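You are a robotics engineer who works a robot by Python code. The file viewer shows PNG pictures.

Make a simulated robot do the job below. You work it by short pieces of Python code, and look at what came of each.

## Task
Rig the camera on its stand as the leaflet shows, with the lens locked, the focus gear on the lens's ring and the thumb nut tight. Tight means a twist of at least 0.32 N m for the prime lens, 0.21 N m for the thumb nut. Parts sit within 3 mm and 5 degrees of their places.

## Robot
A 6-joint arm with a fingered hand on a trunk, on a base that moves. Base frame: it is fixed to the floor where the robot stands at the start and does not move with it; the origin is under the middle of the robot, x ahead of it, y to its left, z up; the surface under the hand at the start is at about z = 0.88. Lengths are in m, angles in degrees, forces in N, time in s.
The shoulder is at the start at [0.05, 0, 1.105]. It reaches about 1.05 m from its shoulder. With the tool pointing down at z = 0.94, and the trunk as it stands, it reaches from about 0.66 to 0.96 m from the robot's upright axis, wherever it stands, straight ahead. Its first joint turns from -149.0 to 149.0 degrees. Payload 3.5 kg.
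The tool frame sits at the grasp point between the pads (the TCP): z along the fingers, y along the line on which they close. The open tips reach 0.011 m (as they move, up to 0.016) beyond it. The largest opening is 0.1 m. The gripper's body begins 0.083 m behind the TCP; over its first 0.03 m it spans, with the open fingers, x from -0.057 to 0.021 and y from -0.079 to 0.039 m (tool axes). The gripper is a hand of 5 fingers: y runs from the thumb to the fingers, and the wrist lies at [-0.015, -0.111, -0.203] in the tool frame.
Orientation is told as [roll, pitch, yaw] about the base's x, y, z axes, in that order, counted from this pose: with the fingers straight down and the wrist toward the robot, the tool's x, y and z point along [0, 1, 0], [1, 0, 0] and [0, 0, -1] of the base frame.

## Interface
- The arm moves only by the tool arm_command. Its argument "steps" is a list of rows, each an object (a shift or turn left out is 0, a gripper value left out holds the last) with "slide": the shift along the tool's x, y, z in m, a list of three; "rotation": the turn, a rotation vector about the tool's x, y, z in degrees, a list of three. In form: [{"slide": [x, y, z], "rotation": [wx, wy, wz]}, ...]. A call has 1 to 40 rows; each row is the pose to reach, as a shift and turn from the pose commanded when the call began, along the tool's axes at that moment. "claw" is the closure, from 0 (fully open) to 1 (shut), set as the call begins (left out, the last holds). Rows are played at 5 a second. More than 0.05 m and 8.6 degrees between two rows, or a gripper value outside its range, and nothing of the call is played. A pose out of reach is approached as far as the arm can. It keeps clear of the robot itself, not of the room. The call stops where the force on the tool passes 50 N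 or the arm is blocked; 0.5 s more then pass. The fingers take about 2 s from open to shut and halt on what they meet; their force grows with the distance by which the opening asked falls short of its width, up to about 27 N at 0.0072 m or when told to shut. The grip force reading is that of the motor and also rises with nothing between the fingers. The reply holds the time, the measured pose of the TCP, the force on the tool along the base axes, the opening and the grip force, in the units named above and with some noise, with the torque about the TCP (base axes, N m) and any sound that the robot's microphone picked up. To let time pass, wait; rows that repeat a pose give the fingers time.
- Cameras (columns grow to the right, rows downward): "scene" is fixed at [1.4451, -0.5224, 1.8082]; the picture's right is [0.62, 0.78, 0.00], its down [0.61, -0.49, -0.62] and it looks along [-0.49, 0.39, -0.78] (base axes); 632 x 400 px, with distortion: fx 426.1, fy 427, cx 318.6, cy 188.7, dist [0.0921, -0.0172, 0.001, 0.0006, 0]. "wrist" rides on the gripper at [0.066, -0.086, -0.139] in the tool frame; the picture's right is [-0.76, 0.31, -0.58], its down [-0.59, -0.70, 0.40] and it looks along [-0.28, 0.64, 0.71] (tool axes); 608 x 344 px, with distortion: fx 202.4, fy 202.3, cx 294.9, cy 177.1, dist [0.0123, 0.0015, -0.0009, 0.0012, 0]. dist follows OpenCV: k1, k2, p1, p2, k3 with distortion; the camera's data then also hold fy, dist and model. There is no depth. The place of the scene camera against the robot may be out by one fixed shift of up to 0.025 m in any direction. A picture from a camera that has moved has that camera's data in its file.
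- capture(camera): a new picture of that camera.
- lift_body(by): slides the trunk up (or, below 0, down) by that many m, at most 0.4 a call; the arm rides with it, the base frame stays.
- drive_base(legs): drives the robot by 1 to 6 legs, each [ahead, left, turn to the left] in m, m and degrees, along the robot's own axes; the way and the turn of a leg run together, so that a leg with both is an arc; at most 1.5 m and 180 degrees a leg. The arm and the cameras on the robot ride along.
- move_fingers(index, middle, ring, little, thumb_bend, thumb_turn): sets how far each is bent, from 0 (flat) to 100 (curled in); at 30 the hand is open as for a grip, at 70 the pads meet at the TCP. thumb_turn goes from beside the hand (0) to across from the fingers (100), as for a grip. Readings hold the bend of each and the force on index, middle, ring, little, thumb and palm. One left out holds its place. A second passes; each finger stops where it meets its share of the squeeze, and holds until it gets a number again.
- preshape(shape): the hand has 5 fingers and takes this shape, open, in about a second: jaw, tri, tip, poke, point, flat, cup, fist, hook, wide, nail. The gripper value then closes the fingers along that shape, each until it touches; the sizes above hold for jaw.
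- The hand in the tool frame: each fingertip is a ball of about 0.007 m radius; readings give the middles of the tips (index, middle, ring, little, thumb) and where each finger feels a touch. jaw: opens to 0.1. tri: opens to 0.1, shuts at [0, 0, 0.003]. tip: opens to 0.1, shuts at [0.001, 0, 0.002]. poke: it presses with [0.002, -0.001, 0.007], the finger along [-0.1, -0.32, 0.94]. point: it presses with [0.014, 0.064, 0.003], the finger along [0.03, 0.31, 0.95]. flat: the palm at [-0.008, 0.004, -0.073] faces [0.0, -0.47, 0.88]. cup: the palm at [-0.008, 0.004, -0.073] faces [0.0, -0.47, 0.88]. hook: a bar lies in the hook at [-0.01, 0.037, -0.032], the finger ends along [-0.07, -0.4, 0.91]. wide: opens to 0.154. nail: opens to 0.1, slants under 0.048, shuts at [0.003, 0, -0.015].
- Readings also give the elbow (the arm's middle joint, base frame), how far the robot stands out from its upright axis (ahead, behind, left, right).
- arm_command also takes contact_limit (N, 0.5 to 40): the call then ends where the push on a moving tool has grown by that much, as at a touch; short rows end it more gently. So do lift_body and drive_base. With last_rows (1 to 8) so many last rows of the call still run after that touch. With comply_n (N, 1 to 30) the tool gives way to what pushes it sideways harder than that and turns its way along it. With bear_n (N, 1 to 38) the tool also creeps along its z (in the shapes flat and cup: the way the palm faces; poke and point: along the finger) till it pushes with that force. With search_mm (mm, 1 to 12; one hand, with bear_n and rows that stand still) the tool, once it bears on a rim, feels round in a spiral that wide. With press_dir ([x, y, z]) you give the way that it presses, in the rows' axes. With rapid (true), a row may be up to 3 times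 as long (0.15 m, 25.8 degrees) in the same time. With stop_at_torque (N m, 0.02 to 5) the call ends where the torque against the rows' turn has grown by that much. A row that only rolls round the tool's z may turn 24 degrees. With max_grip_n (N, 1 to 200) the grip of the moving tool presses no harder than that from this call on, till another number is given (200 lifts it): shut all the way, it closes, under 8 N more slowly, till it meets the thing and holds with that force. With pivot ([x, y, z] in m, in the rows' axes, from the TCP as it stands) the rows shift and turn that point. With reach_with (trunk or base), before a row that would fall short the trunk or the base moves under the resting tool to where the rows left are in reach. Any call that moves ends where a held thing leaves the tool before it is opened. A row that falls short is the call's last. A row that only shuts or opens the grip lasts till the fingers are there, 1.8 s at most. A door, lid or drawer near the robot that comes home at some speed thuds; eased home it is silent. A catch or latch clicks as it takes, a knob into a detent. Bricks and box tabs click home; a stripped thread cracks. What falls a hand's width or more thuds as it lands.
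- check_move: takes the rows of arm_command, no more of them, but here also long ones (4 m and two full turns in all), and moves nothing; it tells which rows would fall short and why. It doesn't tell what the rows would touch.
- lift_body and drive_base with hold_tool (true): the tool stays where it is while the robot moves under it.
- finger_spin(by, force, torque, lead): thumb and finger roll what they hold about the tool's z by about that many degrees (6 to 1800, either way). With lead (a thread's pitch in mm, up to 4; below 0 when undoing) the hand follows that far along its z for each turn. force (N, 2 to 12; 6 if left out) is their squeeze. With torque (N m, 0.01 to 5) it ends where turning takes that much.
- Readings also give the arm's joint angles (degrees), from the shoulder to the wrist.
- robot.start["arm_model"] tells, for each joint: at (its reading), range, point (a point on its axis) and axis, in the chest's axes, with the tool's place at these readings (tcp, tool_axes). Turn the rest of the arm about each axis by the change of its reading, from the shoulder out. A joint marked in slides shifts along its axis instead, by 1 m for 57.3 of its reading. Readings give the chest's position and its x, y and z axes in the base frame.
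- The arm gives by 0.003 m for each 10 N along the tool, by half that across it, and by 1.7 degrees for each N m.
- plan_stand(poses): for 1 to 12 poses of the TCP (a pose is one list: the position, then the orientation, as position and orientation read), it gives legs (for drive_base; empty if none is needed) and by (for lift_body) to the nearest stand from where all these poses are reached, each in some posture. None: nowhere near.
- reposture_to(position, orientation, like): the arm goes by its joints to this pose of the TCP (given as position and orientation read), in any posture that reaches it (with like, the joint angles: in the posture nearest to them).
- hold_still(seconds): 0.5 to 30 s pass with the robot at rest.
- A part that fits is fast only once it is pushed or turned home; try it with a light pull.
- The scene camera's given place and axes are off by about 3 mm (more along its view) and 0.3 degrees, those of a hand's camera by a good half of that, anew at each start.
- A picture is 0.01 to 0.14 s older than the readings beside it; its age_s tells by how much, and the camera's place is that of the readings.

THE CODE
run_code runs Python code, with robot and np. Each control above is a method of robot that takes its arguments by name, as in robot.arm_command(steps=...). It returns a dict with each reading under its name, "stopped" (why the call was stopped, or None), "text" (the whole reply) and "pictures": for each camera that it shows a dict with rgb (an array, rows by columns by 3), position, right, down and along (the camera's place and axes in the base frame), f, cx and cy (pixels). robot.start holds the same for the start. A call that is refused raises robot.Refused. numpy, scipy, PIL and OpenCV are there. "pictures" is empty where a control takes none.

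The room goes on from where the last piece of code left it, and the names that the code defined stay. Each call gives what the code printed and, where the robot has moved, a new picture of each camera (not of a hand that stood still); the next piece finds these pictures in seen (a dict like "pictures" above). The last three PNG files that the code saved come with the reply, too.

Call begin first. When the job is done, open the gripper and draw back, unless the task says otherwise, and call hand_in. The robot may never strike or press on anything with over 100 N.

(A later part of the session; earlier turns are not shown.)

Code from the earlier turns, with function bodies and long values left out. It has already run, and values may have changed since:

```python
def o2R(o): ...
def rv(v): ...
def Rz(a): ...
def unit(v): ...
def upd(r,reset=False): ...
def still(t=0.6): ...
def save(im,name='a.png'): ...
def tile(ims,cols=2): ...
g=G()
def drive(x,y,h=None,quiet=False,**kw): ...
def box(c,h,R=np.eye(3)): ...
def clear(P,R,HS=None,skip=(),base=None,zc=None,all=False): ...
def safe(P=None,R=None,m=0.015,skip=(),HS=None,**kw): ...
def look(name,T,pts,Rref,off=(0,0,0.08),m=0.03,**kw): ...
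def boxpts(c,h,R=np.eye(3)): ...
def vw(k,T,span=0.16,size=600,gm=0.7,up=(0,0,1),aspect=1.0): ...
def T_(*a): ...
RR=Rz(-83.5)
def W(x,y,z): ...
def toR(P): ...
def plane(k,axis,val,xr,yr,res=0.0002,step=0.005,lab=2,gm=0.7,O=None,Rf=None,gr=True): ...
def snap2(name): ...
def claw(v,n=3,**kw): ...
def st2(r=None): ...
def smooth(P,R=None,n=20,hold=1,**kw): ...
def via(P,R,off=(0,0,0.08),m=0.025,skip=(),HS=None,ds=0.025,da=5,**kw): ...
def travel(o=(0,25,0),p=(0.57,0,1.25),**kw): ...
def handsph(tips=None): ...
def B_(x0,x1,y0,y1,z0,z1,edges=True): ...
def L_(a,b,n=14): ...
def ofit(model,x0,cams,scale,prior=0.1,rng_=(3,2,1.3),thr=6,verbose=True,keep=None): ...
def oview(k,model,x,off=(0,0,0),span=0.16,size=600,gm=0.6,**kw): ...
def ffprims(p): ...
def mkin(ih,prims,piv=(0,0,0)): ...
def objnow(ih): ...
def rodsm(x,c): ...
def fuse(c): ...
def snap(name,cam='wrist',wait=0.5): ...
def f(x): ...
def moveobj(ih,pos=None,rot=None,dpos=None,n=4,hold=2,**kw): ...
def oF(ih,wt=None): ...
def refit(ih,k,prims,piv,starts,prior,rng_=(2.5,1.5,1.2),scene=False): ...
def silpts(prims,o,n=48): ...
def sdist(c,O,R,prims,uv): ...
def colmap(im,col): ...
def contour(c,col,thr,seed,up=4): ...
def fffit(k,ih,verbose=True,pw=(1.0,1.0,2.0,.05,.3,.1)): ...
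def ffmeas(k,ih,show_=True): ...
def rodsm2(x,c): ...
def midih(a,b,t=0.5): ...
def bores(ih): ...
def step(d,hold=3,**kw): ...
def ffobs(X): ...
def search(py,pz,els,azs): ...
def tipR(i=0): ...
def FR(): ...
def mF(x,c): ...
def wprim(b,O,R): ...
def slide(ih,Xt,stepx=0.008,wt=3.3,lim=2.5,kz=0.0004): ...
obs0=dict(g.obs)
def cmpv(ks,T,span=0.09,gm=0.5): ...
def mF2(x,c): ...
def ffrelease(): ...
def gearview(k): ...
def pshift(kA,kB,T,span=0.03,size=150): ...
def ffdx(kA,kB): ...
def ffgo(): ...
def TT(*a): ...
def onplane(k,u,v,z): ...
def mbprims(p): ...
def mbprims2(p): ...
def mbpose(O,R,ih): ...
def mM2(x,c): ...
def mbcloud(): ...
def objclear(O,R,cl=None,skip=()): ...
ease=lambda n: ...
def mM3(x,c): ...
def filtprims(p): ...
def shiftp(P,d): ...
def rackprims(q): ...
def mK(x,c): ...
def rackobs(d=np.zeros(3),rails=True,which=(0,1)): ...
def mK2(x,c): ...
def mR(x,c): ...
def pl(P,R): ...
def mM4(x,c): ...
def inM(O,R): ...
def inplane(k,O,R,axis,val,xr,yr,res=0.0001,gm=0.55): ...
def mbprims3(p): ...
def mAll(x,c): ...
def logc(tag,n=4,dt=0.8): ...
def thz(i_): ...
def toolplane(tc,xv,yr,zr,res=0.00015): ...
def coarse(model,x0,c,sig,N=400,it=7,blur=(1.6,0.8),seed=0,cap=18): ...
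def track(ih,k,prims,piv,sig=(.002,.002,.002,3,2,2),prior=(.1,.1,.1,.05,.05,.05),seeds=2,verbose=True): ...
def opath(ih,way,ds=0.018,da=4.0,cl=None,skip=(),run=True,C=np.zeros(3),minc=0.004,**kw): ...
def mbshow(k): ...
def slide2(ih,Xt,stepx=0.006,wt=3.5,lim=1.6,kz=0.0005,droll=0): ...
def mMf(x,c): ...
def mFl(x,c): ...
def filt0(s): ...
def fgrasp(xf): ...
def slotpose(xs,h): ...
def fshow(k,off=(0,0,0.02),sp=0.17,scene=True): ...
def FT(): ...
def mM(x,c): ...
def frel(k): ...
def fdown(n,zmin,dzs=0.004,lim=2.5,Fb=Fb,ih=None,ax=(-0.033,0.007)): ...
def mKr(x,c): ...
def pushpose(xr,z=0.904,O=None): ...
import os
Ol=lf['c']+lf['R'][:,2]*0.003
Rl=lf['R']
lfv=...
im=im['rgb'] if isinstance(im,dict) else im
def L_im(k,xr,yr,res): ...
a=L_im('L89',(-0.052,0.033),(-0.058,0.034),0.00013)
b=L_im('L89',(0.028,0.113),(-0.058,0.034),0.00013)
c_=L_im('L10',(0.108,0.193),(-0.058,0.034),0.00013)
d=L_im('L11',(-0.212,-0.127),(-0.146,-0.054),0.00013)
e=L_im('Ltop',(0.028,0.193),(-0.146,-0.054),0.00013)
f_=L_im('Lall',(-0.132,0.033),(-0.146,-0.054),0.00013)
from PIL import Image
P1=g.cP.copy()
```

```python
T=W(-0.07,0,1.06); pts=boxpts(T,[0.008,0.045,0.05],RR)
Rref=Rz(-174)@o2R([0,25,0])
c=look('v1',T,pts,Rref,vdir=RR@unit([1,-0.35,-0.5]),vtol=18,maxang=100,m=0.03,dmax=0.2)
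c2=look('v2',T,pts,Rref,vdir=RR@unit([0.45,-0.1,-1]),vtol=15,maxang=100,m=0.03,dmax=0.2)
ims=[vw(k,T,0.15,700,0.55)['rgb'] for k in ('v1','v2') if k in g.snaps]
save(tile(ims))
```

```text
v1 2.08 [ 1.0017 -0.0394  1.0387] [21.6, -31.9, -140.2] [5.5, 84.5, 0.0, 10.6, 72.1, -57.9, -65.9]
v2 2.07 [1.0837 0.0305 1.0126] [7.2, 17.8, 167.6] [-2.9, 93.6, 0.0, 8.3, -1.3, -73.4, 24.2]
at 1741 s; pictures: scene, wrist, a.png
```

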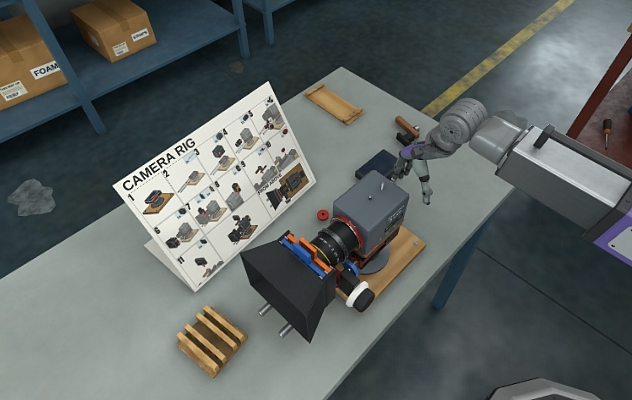

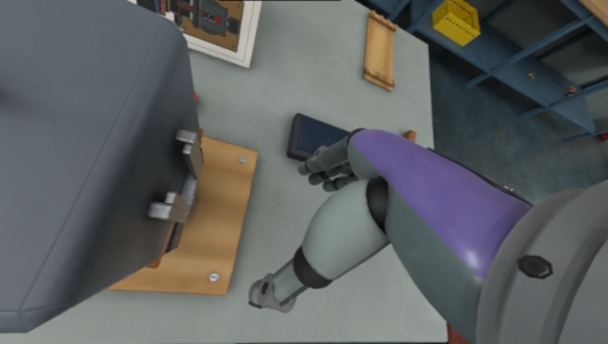

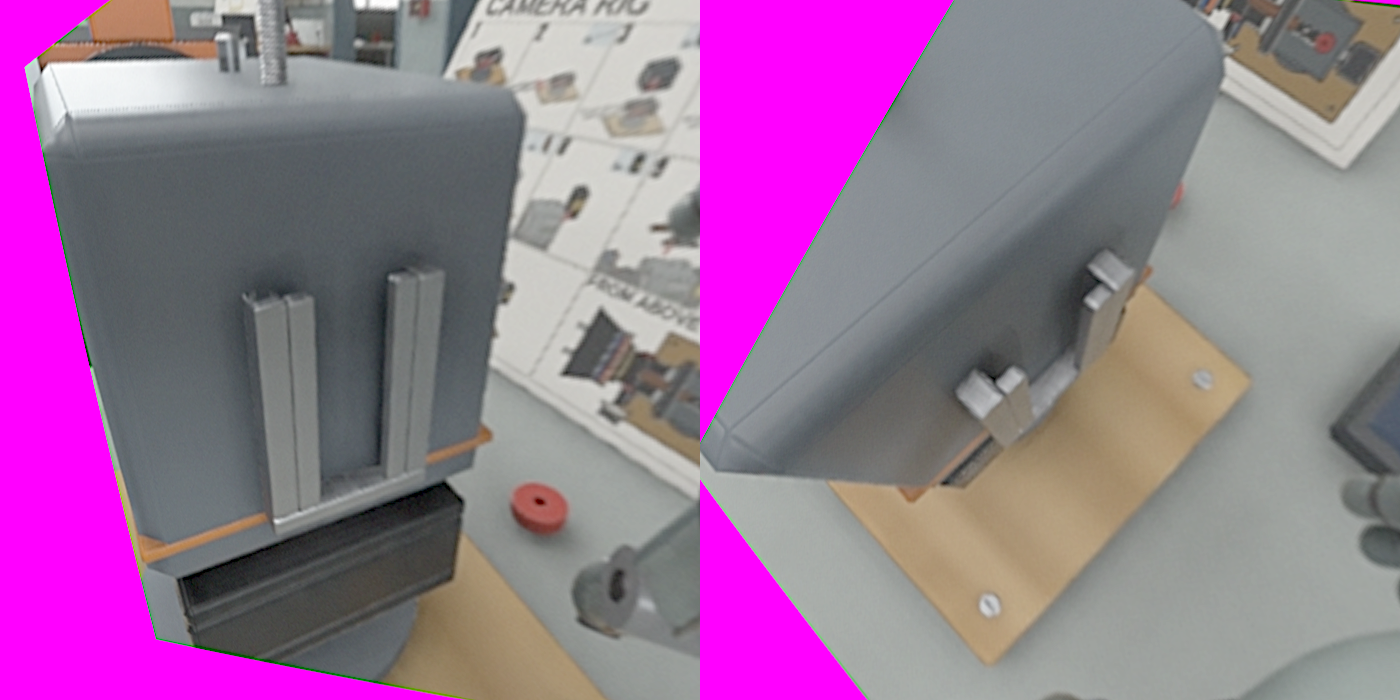

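```python
a=TT(('v1',255,308),('v2',281,418)); b=TT(('v1',444,272),('v2',433,270)); c_=TT(('v1',313,298),('v2',327,378)); d=TT(('v1',395,277),('v2',397,307))
for p in (a,b,c_,d): print(toR(p))
T=W(-0.07,0,1.06); pts=boxpts(T,[0.008,0.03,0.035],RR)
c=look('v3',T,pts,Rref,vdir=RR@unit([1,0.15,-0.9]),vtol=15,maxang=110,m=0.03,dmax=0.2)
zt=np.mean([toR(p)[2] for p in (a,b,c_,d)]); xt=np.mean([toR(p)[0] for p in (a,b,c_,d)])
save(tile([plane('v2','z',zt,(-0.09,-0.05),(-0.03,0.03),res=0.0001,step=0.002,lab=2,gm=0.6),plane('v3','z',zt,(-0.09,-0.05),(-0.03,0.03),res=0.0001,step=0.002,lab=2,gm=0.6),plane('v1','x',xt,(-0.03,0.03),(1.0,1.08),res=0.00013,step=0.002,lab=2,gm=0.6)],3))
```

```text
[-0.0733  0.0207  1.0761]
[-0.0731 -0.0201  1.0753]
[-0.0739  0.0097  1.076 ]
[-0.0734 -0.0087  1.0766]
v3 2.56 [1.1166 0.0124 0.9786] [20.9, 44.2, 170.0] [1.7, 89.2, 0.0, 10.9, 17.4, -90.1, 27.4]
at 1744 s; pictures: scene, wrist, a.png
```

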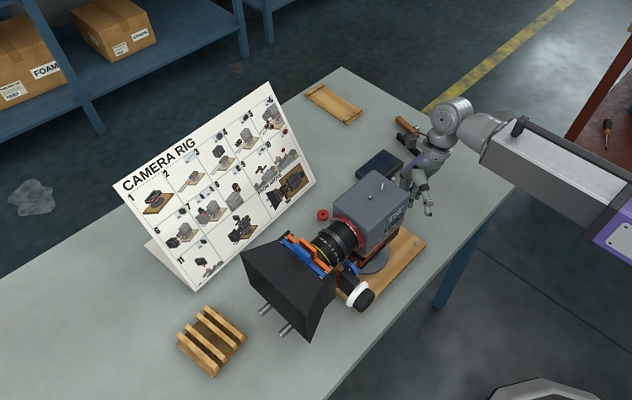

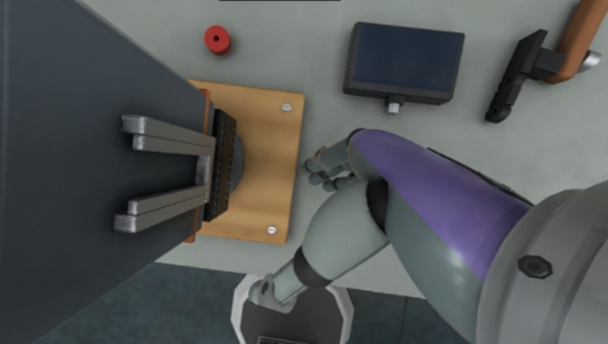

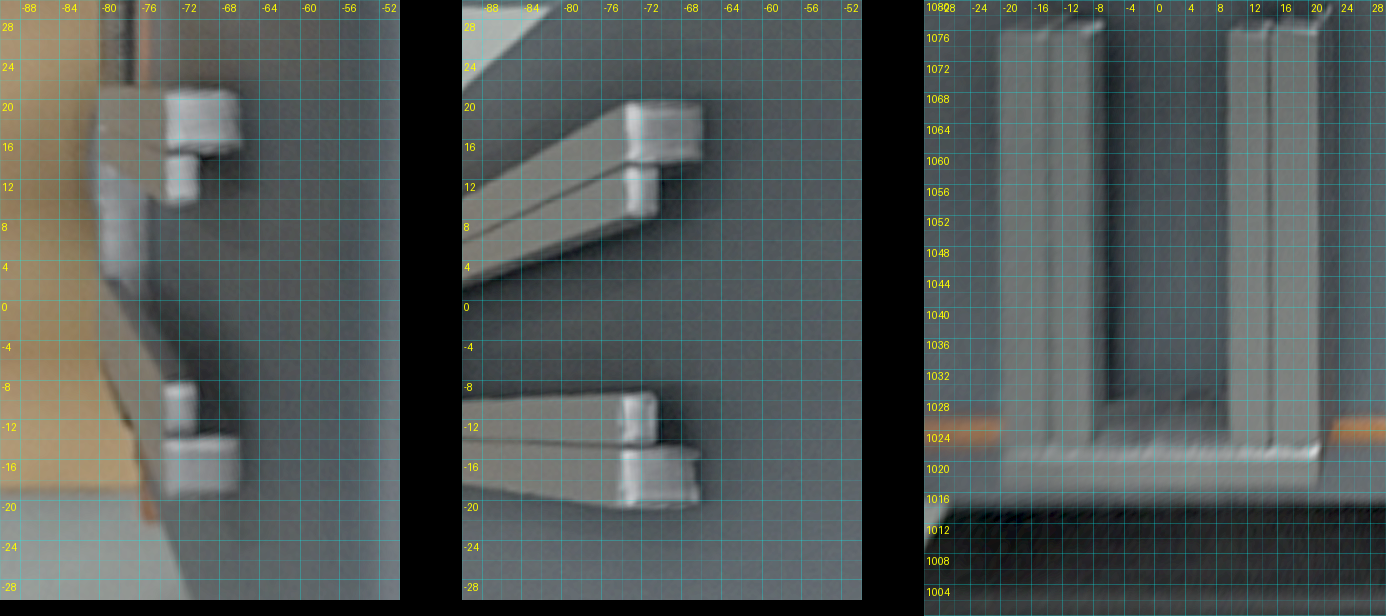

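```python
def VPm(p):
    yo,yi,yl,d,dl,h=p
    pr=[]
    for s in (1,-1):
        pr+= [B_(-d,0,s*yi,s*yo,-h,0),B_(-d,-dl,s*yl,s*yi,-h,0)]
    pr+=[B_(-d,0,-yo,yo,-h-0.005,-h), B_(0,0.13,-0.05,0.05,-0.06,0.03,edges=False)]
    return pr
def mV(x,c): return W(*x[:3]),RR@rv(x[3:6]),VPm(x[6:])
x0=np.array([-0.0658,0,1.076,0,0,0,0.0203,0.0141,0.0088,0.0077,0.0045,0.0545])
xV=ofit(mV,x0,[g.snaps[k] for k in ('v1','v2','v3')],[0.001]*3+[0.5]*3+[0.0005]*6,rng_=(2.5,1.8,1.3),verbose=2)
OV,RV,VP=mV(xV,None)
for k in ('v1','v2','v3'):
    ofit(lambda x,c:(W(*x[:3]),RR@rv(x[3:6]),VP),xV[:6],[g.snaps[k]],[0.001]*3+[0.5]*3)
save(tile([oview(k,mV,xV,off=(0,0,-0.02),span=0.09,size=460) for k in ('v1','v2','v3')],3))
```

```text
fit [-0.0658 -0.0001  1.0753 -0.139  -0.5568 -0.6043  0.021   0.0143  0.0088  0.0074  0.0043  0.0544] n [321, 314, 392] med 0.26
  sd [0.0001 0.     0.0001 0.0564 0.1218 0.1066 0.     0.     0.     0.0001 0.0001 0.0002]
fit [-0.0639 -0.0003  1.0746 -0.0303  0.9412 -0.4451] n [348] med 0.27
fit [-0.0658  0.      1.0747  0.0094  0.4071 -0.2403] n [334] med 0.16
fit [-0.066  -0.0005  1.0757  0.0996 -0.5104 -0.5349] n [428] med 0.34
at 1744 s; pictures: a.png
```

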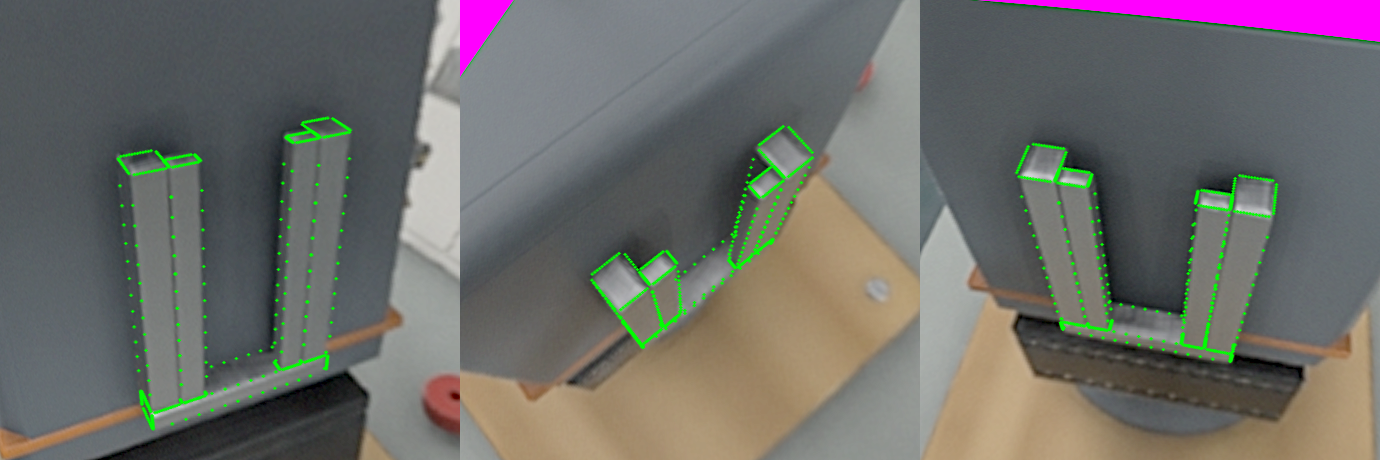

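```python
xV[3:6]=[0,0,-0.4]; OV,RV,VP=mV(xV,None)
obs0['vmount']=wprim(B_(-0.008,0,-0.021,0.021,-0.06,0),OV,RV); g.obs['vmount']=obs0['vmount']
travel()
for p in [(1.72,0.65,-150),(1.45,0.92,-110),(0.75,0.96,-83.5),(0.3,0.9,-60),(-0.05,0.6,-20),(-0.15,0.05,-15)]:
    r=drive(*p,quiet=True)
    if r['stopped']: break
print(g.r['robot x, y, heading'])
snap2('bt0')
```

```text
[-0.1479, 0.0698, -15.4]
at 1773 s; pictures: scene, wrist
```

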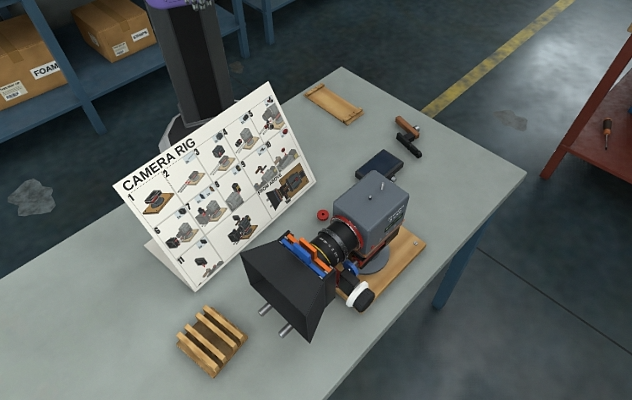

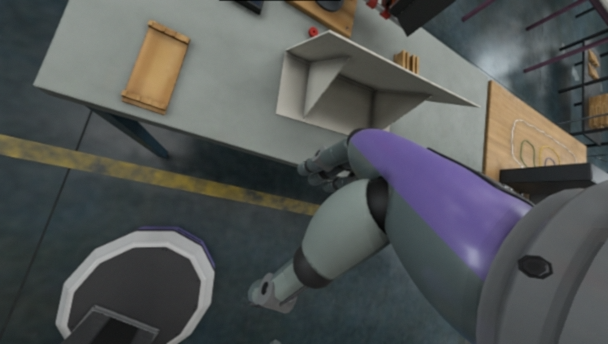

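```python
T=np.array([0.62,-0.33,0.925]); pts=boxpts(T,[0.055,0.055,0.055])
g.obs['bat']=box(T,[0.05,0.05,0.06])
Rref=Rz(-20)@o2R([0,15,0])
c=look('bt1',T,pts,Rref,vdir=unit([0.7,-0.5,-0.7]),vtol=20,maxang=90,m=0.035,dmax=0.3)
save(tile([vw('bt1',T,0.2,700,0.55)['rgb']]))
```

```text
bt1 1.47 [ 0.5498 -0.4098  0.9453] [7.7, -22.2, -48.4] [20.3, 79.7, 0.0, 8.2, -13.3, -20.7, 23.5]
at 1780 s; pictures: scene, wrist, a.png
```

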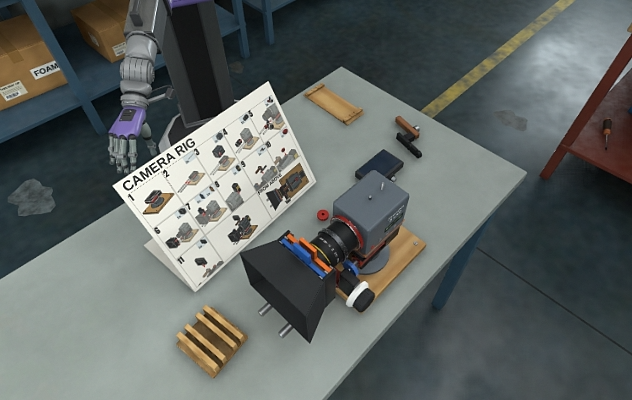

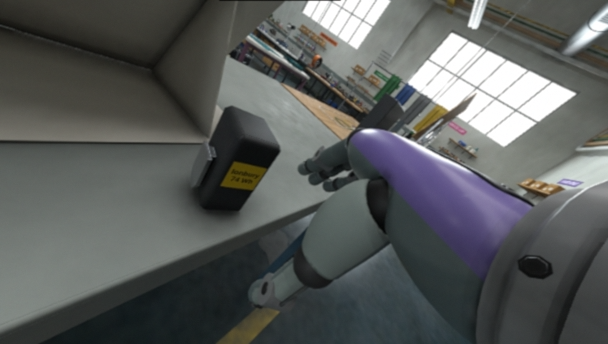

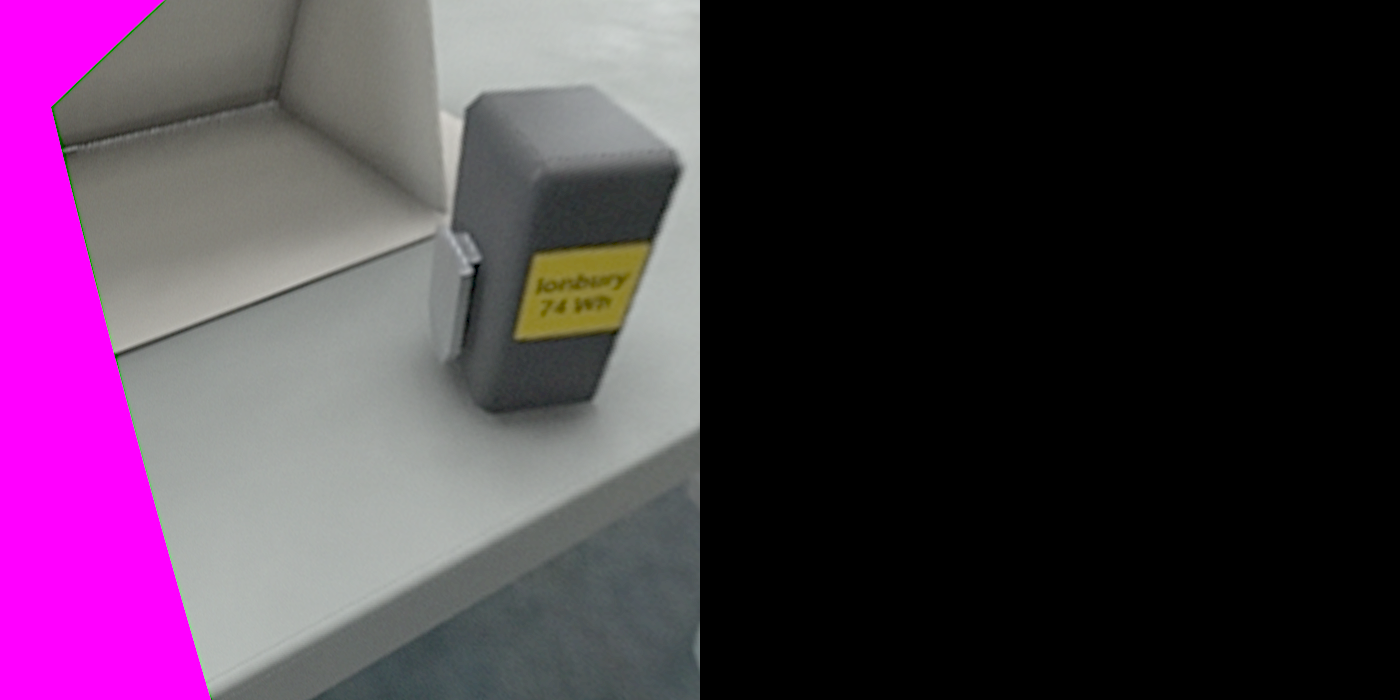

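```python
T=np.array([0.63,-0.365,0.928]); 
print(onplane('bt1',495,412,0.88),onplane('bt1',593,401,0.88))
T=(onplane('bt1',495,412,0.88)+onplane('bt1',593,401,0.88))/2+[0.028,0,0.048]
pts=boxpts(T,[0.035,0.035,0.05]); g.obs['bat']=box(T,[0.04,0.04,0.055])
c=look('bt2',T,pts,Rref,vdir=unit([0.15,-1,-0.55]),vtol=20,maxang=100,m=0.03,dmax=0.3)
c=look('bt3',T,pts,Rref,vdir=unit([0.15,-0.3,-1]),vtol=15,maxang=90,m=0.03,dmax=0.3)
c=look('bt4',T,pts,Rref,vdir=unit([1,0.1,-0.5]),vtol=20,maxang=90,m=0.03,dmax=0.3)
save(tile([vw(k,T,0.15,700,0.55)['rgb'] for k in ('bt1','bt2','bt3','bt4') if k in g.snaps]))
```

```text
[ 0.6162 -0.3839  0.88  ] [ 0.6074 -0.4194  0.88  ]
bt2 1.73 [ 0.5344 -0.4116  0.9328] [0.5, -19.9, -95.1] [9.4, 80.8, 0.0, 12.7, -57.9, -68.0, 87.4]
bt3 1.87 [ 0.5728 -0.4819  0.9543] [-14.8, -6.3, -57.0] [17.3, 85.7, 0.0, 15.4, -35.2, -53.9, 33.1]
bt4 1.77 [ 0.5826 -0.5061  0.9244] [12.1, -29.1, -43.8] [27.6, 77.1, 0.0, 12.8, 41.8, -13.7, -33.4]
at 1792 s; pictures: scene, wrist, a.png
```

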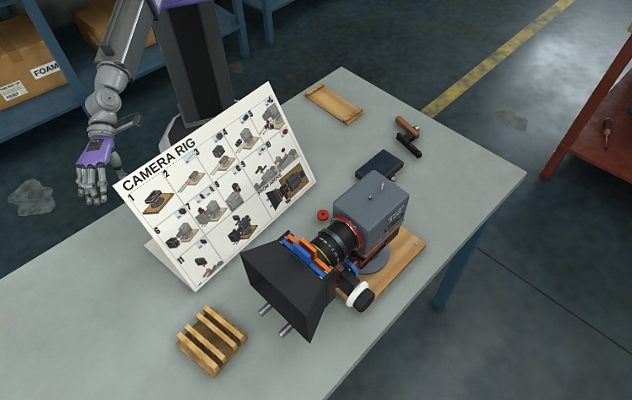

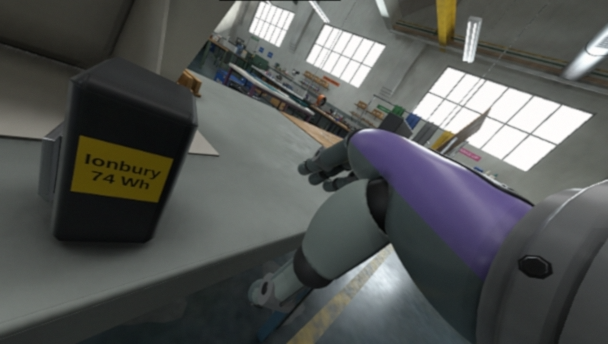

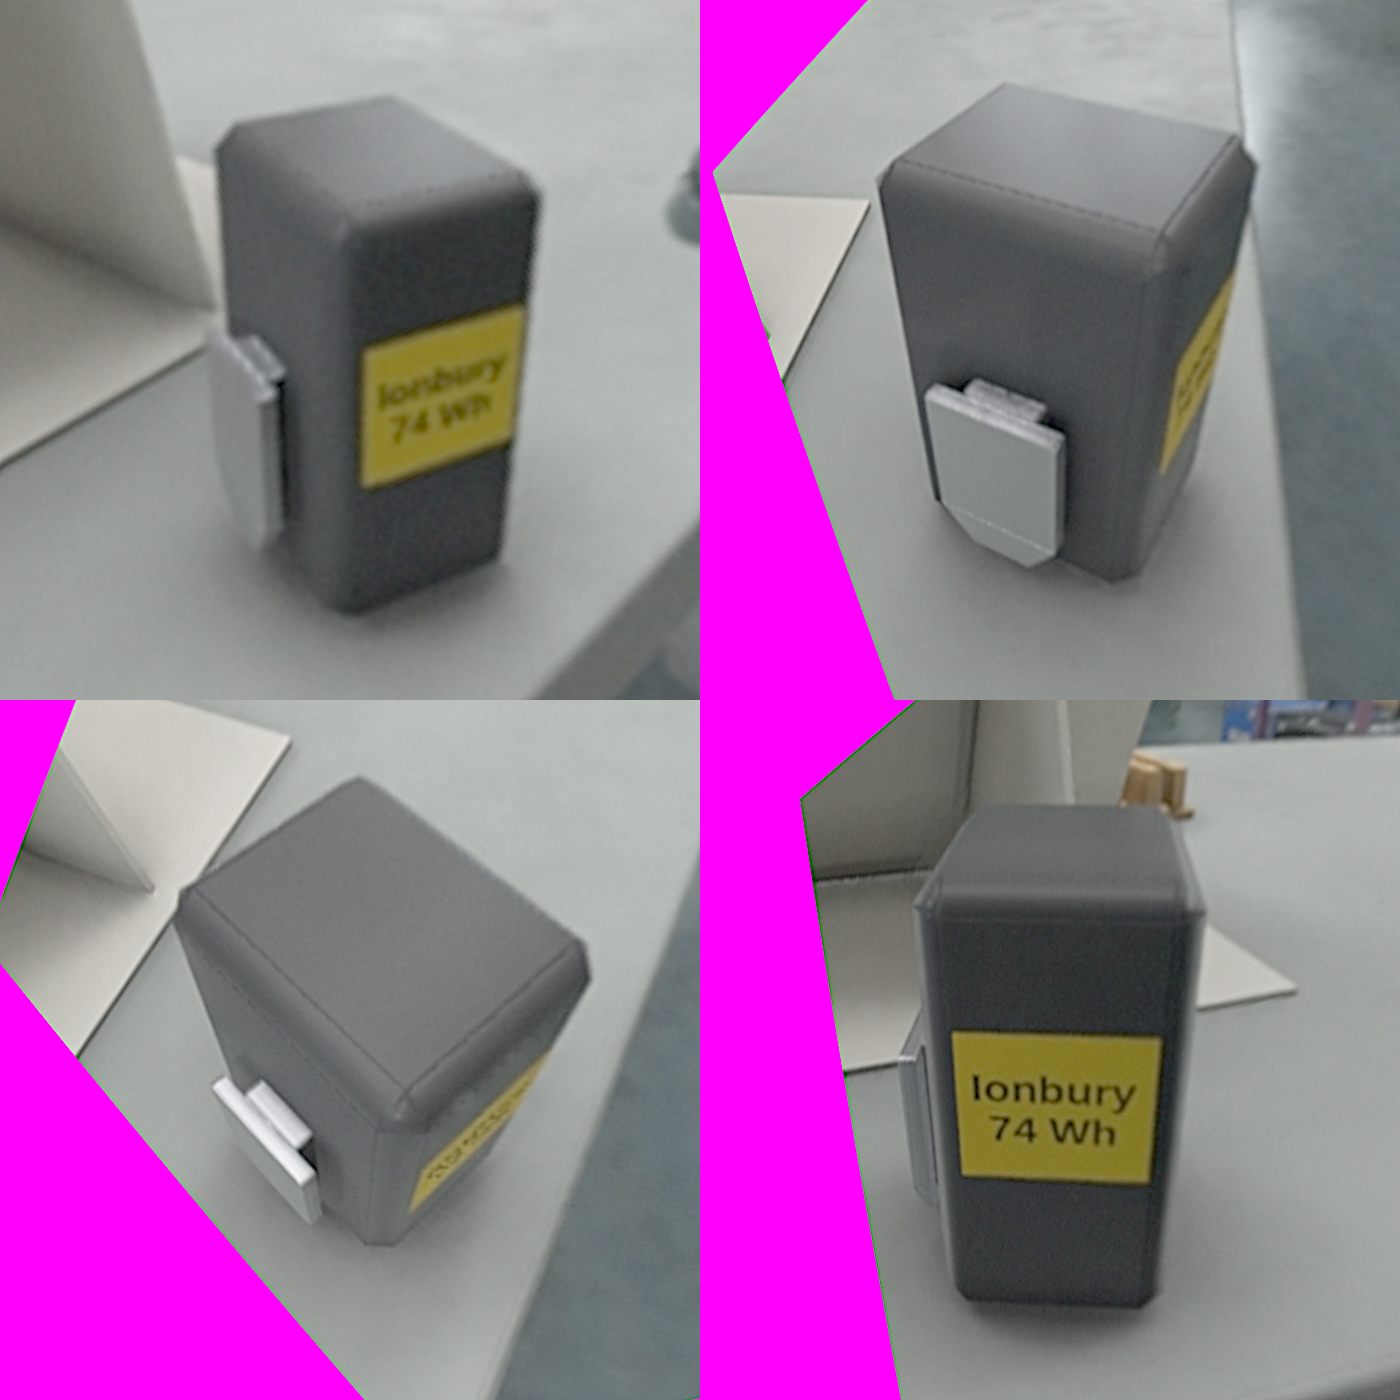

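```python
Q={}
Q['lTL']=T_(('bt1',361,350),('bt3',426,460),('bt4',252,333))
Q['lBL']=T_(('bt1',363,490),('bt2',462,477),('bt3',409,514),('bt4',262,475))
Q['lTR']=T_(('bt1',525,304),('bt4',461,338),('bt3',551,349))
Q['lBR']=T_(('bt1',511,443),('bt4',449,483))
Q['wTF']=T_(('bt2',225,397),('bt3',212,387))
Q['wTN']=T_(('bt2',356,446),('bt3',304,486),('bt1',259,402),('bt4',199,360))
Q['tFW']=T_(('bt2',197,157),('bt3',197,187))
Q['tNW']=T_(('bt2',463,228),('bt3',403,391))
Q['tNB']=T_(('bt2',534,136),('bt3',571,240))
Q['tFB']=T_(('bt2',305,85),('bt3',358,77))
ex=unit((Q['tFW']+Q['tNW']-Q['tNB']-Q['tFB'])*[1,1,0]); ey=unit((Q['tNW']+Q['tNB']-Q['tFW']-Q['tFB'])*[1,1,0]); print(np.degrees(np.arctan2(ex[1],ex[0])),np.degrees(np.arctan2(ey[1],ey[0]))-90)
yb=(np.degrees(np.arctan2(ex[1],ex[0]))+(np.degrees(np.arctan2(ey[1],ey[0]))-90)%360)/2
Ob=(Q['tFW']+Q['tNW']+Q['tNB']+Q['tFB'])/4; Ob[2]=0.88; Rb=Rz(yb); print(Ob,yb)
for k,p in Q.items(): print(k,Rb.T@(p-Ob))
```

```text
[ 0.6121 -0.3816  0.9498] [array([ 4.7, -1.7]), array([-6.4,  6.3]), array([ 3.9, -1.4])]
[ 0.6114 -0.3809  0.9195] [array([ 1.1, -3.6]), array([0.8, 1.6]), array([-2. ,  0.8]), array([0.8, 2. ])]
[ 0.604  -0.4138  0.9501] [array([-1.5,  1. ]), array([-1.9,  0.9]), array([ 2.6, -2.6])]
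[ 0.6044 -0.4143  0.9184] [array([-0.9, -4.1]), array([-0.6,  4.7])]
[ 0.657  -0.377   0.9332] [array([2.9, 1.2]), array([-2.5, -1.7])]
[ 0.6296 -0.3707  0.9345] [array([3.1, 2.5]), array([-3.6, -0.7]), array([ 1.1, -2.4]), array([0.8, 0.9])]
[ 0.6637 -0.3928  0.9738] [array([2.9, 1.6]), array([-2.9, -2.1])]
[ 0.6173 -0.3812  0.9752] [array([0.7, 0.2]), array([-0.6, -0.5])]
[ 0.61   -0.4175  0.9733] [array([0.2, 0.1]), array([-0.3, -0.2])]
[ 0.6563 -0.4277  0.9734] [array([0.8, 0.4]), array([-0.8, -0.7])]
78.33002200360417 76.77096397691105
[ 0.6368 -0.4048  0.88  ] 77.55049299025761
lTL [0.0174 0.0291 0.0698]
lBL [0.0179 0.03   0.0395]
lTR [-0.0158  0.03    0.0701]
lBR [-0.0162  0.0296  0.0384]
wTF [ 0.0315 -0.0138  0.0532]
wTN [0.0318 0.0143 0.0545]
tFW [ 0.0175 -0.0237  0.0938]
tNW [0.0189 0.0242 0.0952]
tNB [-0.0182  0.0235  0.0933]
tFB [-0.0182 -0.024   0.0934]
at 1792 s; pictures: none, as the robot has not moved
```

```python
def BPm(p):
    hx,hy,H,ch,xw0,xw1,yw,zt,zs,zb,yb_,yn,lx,lz0,lz1,ly=p
    pr=[B_(-hx,hx,-hy+ch,hy-ch,ch,H-ch,False),B_(-hx+ch,hx-ch,-hy,hy,ch,H-ch,False),B_(-hx+ch,hx-ch,-hy+ch,hy-ch,0,H,False),B_(-hx+ch/2,hx-ch/2,-hy+ch/2,hy-ch/2,ch/2,H-ch/2,False)]
    def rect(pts,n=12):
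        for i in range(4): pr.append(L_(pts[i],pts[(i+1)%4],n))
    for s in (1,-1):
        rect([(s*hx,-hy+ch,ch),(s*hx,hy-ch,ch),(s*hx,hy-ch,H-ch),(s*hx,-hy+ch,H-ch)])
        rect([(-hx+ch,s*hy,ch),(hx-ch,s*hy,ch),(hx-ch,s*hy,H-ch),(-hx+ch,s*hy,H-ch)])
    for z in (0,H): rect([(-hx+ch,-hy+ch,z),(hx-ch,-hy+ch,z),(hx-ch,hy-ch,z),(-hx+ch,hy-ch,z)])
    rect([(-lx,ly,lz0),(lx,ly,lz0),(lx,ly,lz1),(-lx,ly,lz1)],16)
    pr+=[B_(xw0,xw1,-yw,yw,zs,zt,False),B_(xw0,xw1,-yb_,yb_,zb,zs,False),B_(hx,xw0,-yn,yn,zs,zt,False)]
    rect([(xw0,-yw,zt),(xw1,-yw,zt),(xw1,yw,zt),(xw0,yw,zt)],8)
    for s in (1,-1):
        for x_ in (xw0,xw1): pr+=[L_((x_,s*yw,zs),(x_,s*yw,zt),12),L_((x_,s*yw,zs),(x_,s*yb_,zb),6)]
        pr.append(L_((hx,s*yn,zt),(xw0,s*yn,zt),4))
    pr+=[L_((xw1,-yb_,zb),(xw1,yb_,zb),6),L_((hx,-yn,zt),(hx,yn,zt),8)]
    return pr
def mB(x,c): return np.array([x[0],x[1],0.88+x[3]]),Rz(x[2]),BPm(x[4:])
x0=np.array([Ob[0],Ob[1],yb,0, 0.0225,0.0285,0.094,0.0045,0.028,0.0315,0.0137,0.054,0.018,0.010,0.0075,0.008,0.017,0.039,0.070,0.0293])
ks=('bt1','bt2','bt3','bt4')
xB=ofit(mB,x0,[g.snaps[k] for k in ks],[0.001,0.001,1,0.0005]+[0.001]*16,rng_=(3,2,1.5,1.2),verbose=2)
save(tile([oview(k,mB,xB,off=(0,0,0.048),span=0.14,size=700) for k in ks]))
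```

```text
fit [ 0.6371 -0.4046 77.1498 -0.001   0.0228  0.0292  0.0954  0.0051  0.0274  0.0313  0.0142  0.0545  0.0211  0.0109  0.0073  0.0083  0.0167  0.0405  0.071
  0.0298] n [241, 270, 186, 131] med 0.25
  sd [0.     0.0001 0.0944 0.0003 0.0001 0.0001 0.0003 0.0001 0.0001 0.0001 0.0001 0.0003 0.0006 0.0004 0.0005 0.0001 0.0001 0.0003 0.0003 0.0001]
at 1792 s; pictures: a.png
```

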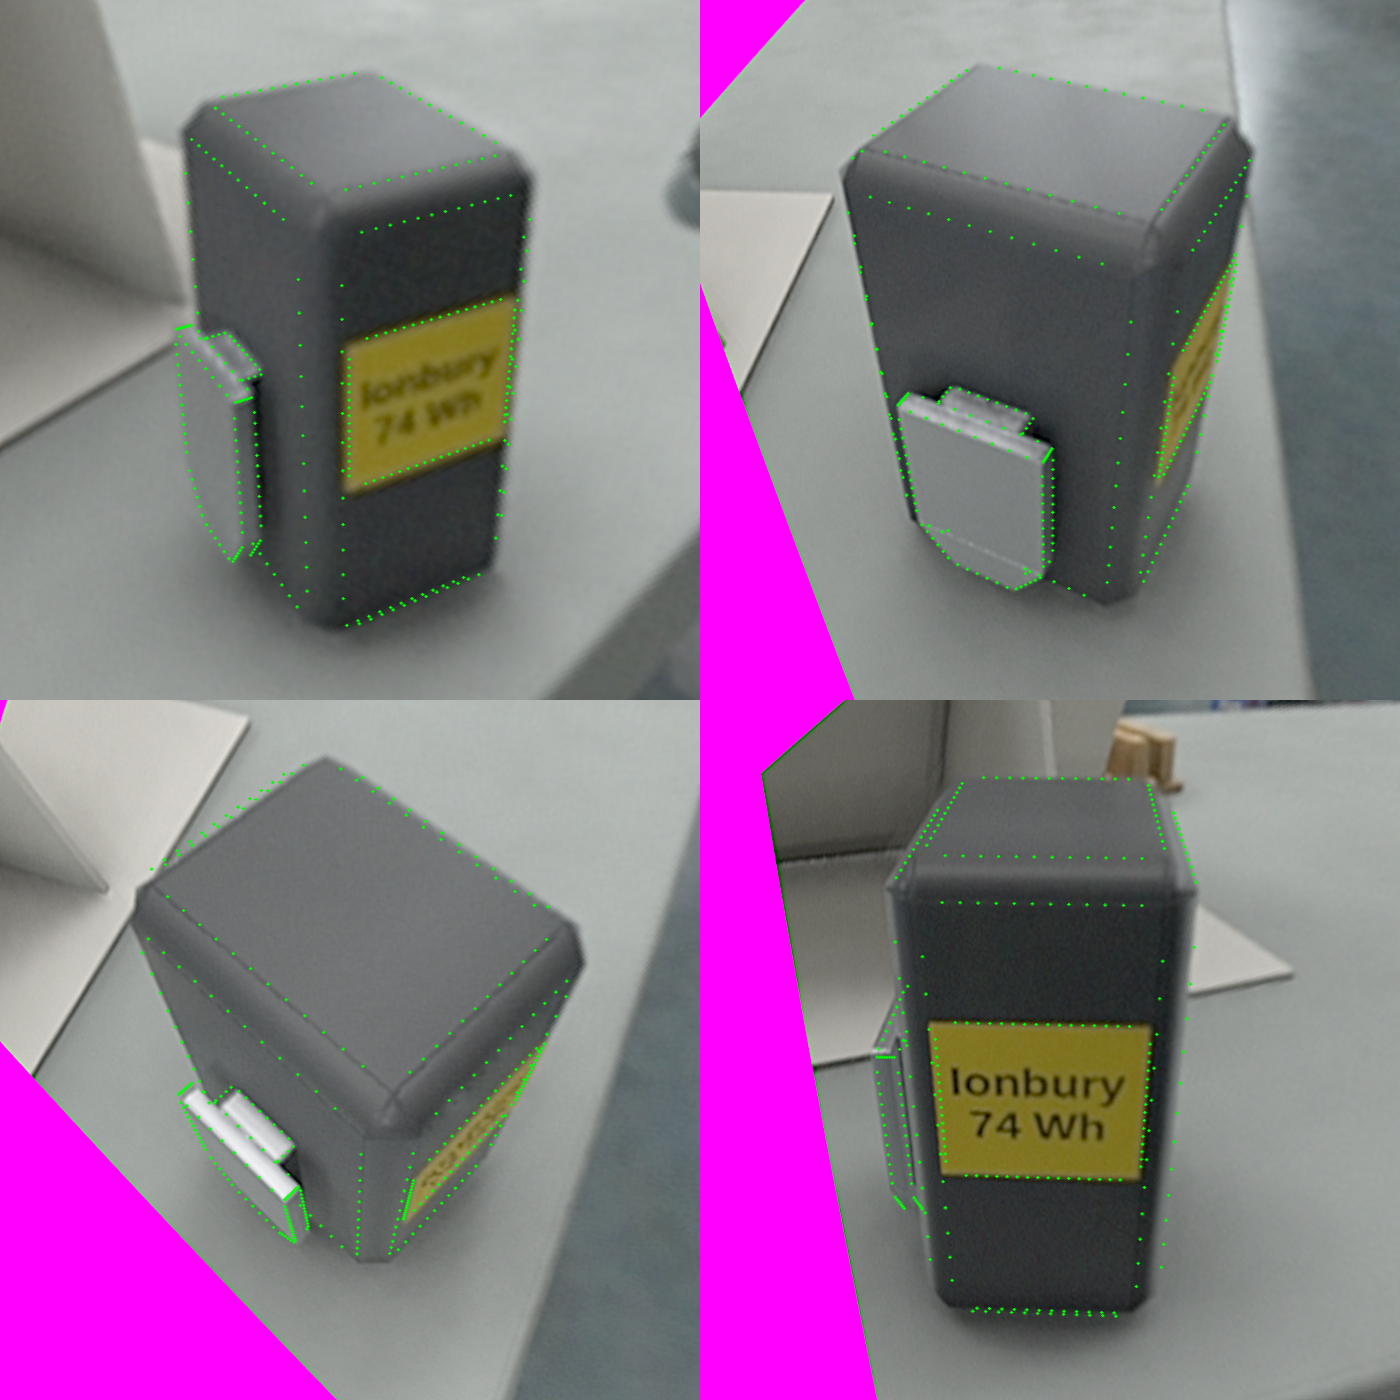

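```python
OB,RB,BP=mB(xB,None)
BC=np.vstack([boxpts([0,0,0.0477],[0.0228,0.029,0.0477]),boxpts([0.027,0,0.033],[0.0043,0.014,0.022]),boxpts([0,0,0.0477],[0.0228,0.029,0.0])])
g.obs['bat']=wprim(B_(-0.0228,0.0313,-0.029,0.029,0,0.0954),OB,RB)
Rtb=RB.T@o2R([12,0,xB[2]-90]); print(Rtb)
def bgrasp(O,R,zg=0.072): Rg=R@Rtb; return O+R@[0.0025,0,zg]-Rg@[0,0,0.003],Rg
Pg,Rg=bgrasp(OB,RB)
r=via(Pg+[0,0,0.09],Rg,m=0.02)
upd(robot.preshape(shape='tri')); r=claw(0.15,4)
print(r['gripper_width'],r['fingertips'])
HS=handsph()
print(clear(Pg,Rg,HS,all=True))
print([ (RB.T@(Pg+Rg@np.array(t)-OB)).round(4).tolist() for t in r['fingertips']])
snap2('bt5')
x5=ofit(lambda x,c:(np.array([x[0],x[1],0.88+x[3]]),Rz(x[2]),BP),xB[:4],[g.snaps['bt5']],[0.001,0.001,1,0.0005])
save(oview('bt5',mB,np.r_[x5,xB[4:]],off=(0,0,0.05),span=0.15,size=700))
```

```text
[[ 0.9781  0.      0.2079]
 [ 0.     -1.      0.    ]
 [ 0.2079 -0.     -0.9781]]
0.0854 [[0.0086, 0.0492, 0.0019], [-0.009, 0.05, 0.0045], [-0.024, -0.0153, -0.0407], [-0.0332, -0.0165, -0.0491], [0.0001, -0.0495, 0.0029]]
{'bat': -0.003, 'leafb': 0.014, 'table': 0.06, 'leafp': 0.065}
[[0.0107, -0.0492, 0.0749], [-0.006, -0.05, 0.0687], [-0.0301, 0.0153, 0.1098], [-0.0408, 0.0165, 0.1161], [0.0026, 0.0495, 0.0721]]
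fit [ 0.6373 -0.4031 76.792  -0.0042] n [193] med 0.19
at 1799 s; pictures: scene, wrist, a.png
```

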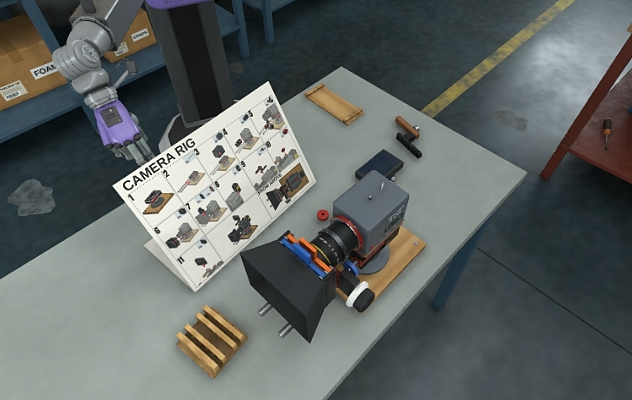

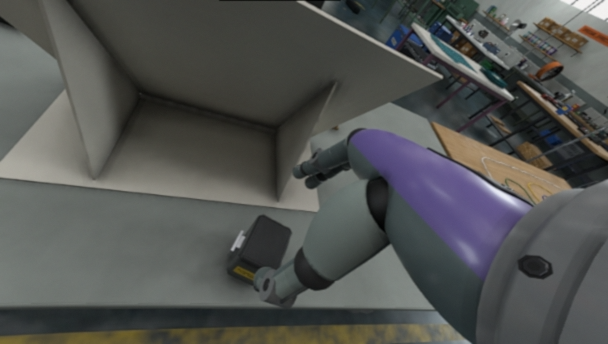

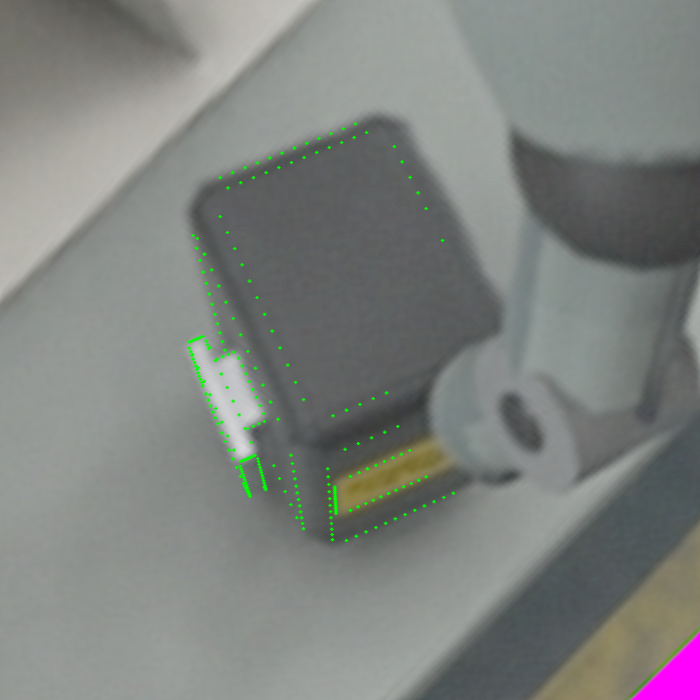

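```python
OB=OB+np.array([0.0001,0.0005,0]); Pg,Rg=bgrasp(OB,RB)
r=smooth(Pg+[0,0,0.04],Rg,n=6,hold=1,contact_limit=2)
r=smooth(Pg,Rg,n=10,hold=3,contact_limit=1.5); print(r['stopped']); st2(); inM(OB,RB)
```

```text
None
1803.9 [ 0.6375 -0.402   0.9541] [-0.06, -0.16, -0.47] [-0.01, -0.01, 0.04] [0.0, 0.0, 0.0, 0.0, 0.1, 0.1] []
tips [[0.0107, -0.049, 0.0748], [-0.0059, -0.0497, 0.0686], [-0.03, 0.0154, 0.1099], [-0.0407, 0.0166, 0.1162], [0.0029, 0.0497, 0.0726]]
touch []
at 1804 s; pictures: scene, wrist
```

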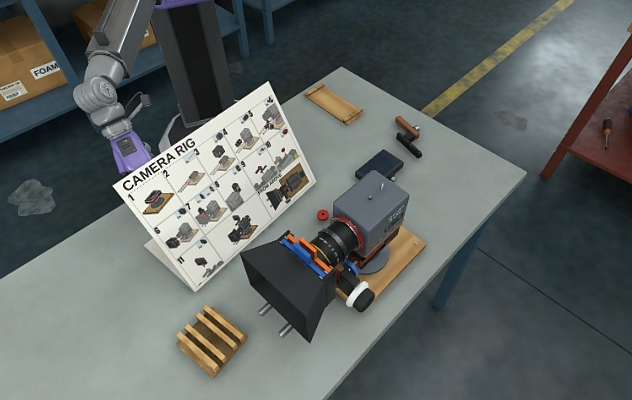

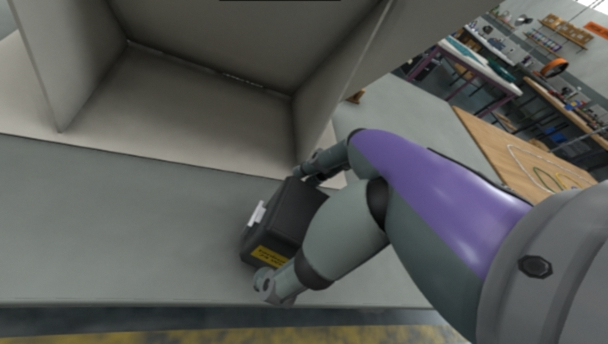

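```python
r=claw(0.36,4); print(r['gripper_width']); inM(OB,RB)
r=claw(1.0,9,max_grip_n=14); st2(); inM(OB,RB); print(r['gripper_width'])
snap2('bt6')
pvB=np.array([0,0,0.072])
ihb=(g.R.T@(OB-g.P),g.R.T@RB)
m=mkin(ihb,BP,pvB); x=ofit(m,np.zeros(6),[g.snaps['bt6']],[0.001]*3+[1]*3)
save(oview('bt6',m,x,off=(0,0,0.05),span=0.13,size=700))
```

```text
0.0658
tips [[0.0121, -0.039, 0.0732], [-0.0055, -0.0386, 0.0696], [-0.0306, 0.017, 0.1104], [-0.0408, 0.0165, 0.1162], [0.0019, 0.0402, 0.072]]
touch []
1808.3 [ 0.6373 -0.4019  0.9541] [0.47, 0.11, -0.04] [0.03, 0.08, 0.03] [6.6, 7.8, 0.0, 0.0, 13.9, 0.1] [0.0039, 0.0038, None, None, 0.0032]
tips [[0.0109, -0.0312, 0.0726], [-0.0064, -0.0322, 0.0688], [-0.0321, 0.0195, 0.1218], [-0.0427, 0.0171, 0.1288], [0.0028, 0.0355, 0.0722]]
touch [[0.0107, -0.0263, 0.0728], [-0.0062, -0.0261, 0.0693], None, None, [0.0032, 0.0303, 0.0723]]
0.0512
fit [ 0.0005  0.0003 -0.0012  0.9826  1.4683 -0.0189] n [160] med 0.23
at 1809 s; pictures: scene, wrist, a.png
```

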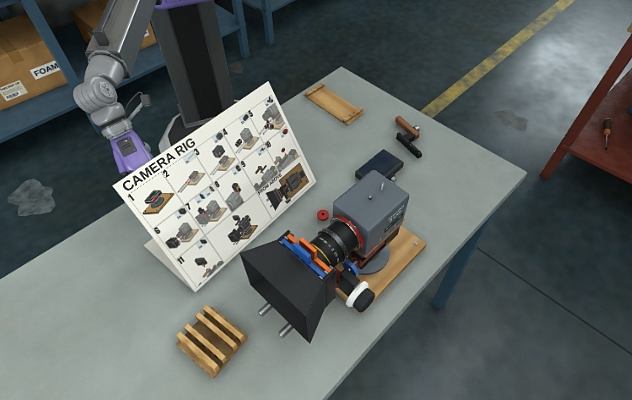

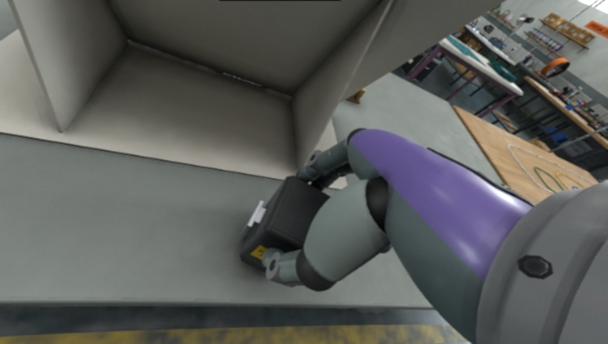

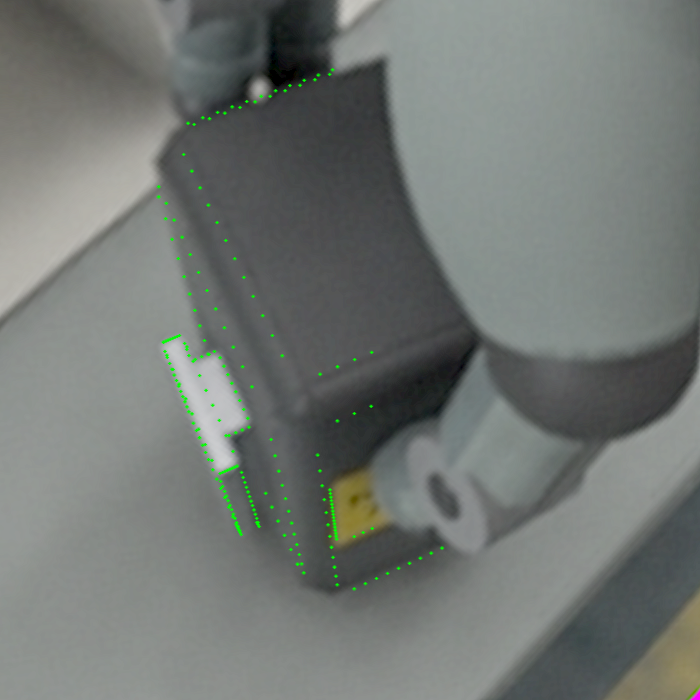

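```python
r=smooth(g.cP+[0,0,0.012],g.cR,n=6,hold=5); st2(); 
snap('bt7'); x7=ofit(m,x,[g.snaps['bt7']],[0.001]*3+[1]*3)
still(6); st2()
snap('bt8'); x8=ofit(m,x7,[g.snaps['bt8']],[0.001]*3+[1]*3)
d=np.abs(g.snaps['bt8']['rgb'].astype(int)-g.snaps['bt7']['rgb']).mean(); print(d)
save(tile([oview('bt7',m,x7,off=(0,0,0.05),span=0.13,size=700),oview('bt8',m,x8,off=(0,0,0.05),span=0.13,size=700)]))
```

```text
1811.1 [ 0.6384 -0.4024  0.9656] [0.08, 0.25, -4.84] [0.03, 0.02, 0.0] [5.9, 7.4, 0.1, 0.1, 13.5, 0.1] [0.0037, 0.0043, None, None, 0.0031]
fit [ 0.0008  0.     -0.0022  0.581   1.7645 -0.1405] n [163] med 0.19
1817.6 [ 0.6385 -0.4023  0.9656] [-0.09, -0.03, -4.75] [-0.02, -0.05, -0.05] [6.9, 8.0, 0.0, 0.0, 15.0, 0.0] [0.0042, 0.0033, None, None, 0.0031]
fit [ 0.0006  0.0003 -0.0017  0.3464  1.8549 -0.1579] n [161] med 0.17
3.2742534934720524
at 1818 s; pictures: scene, wrist, a.png
```

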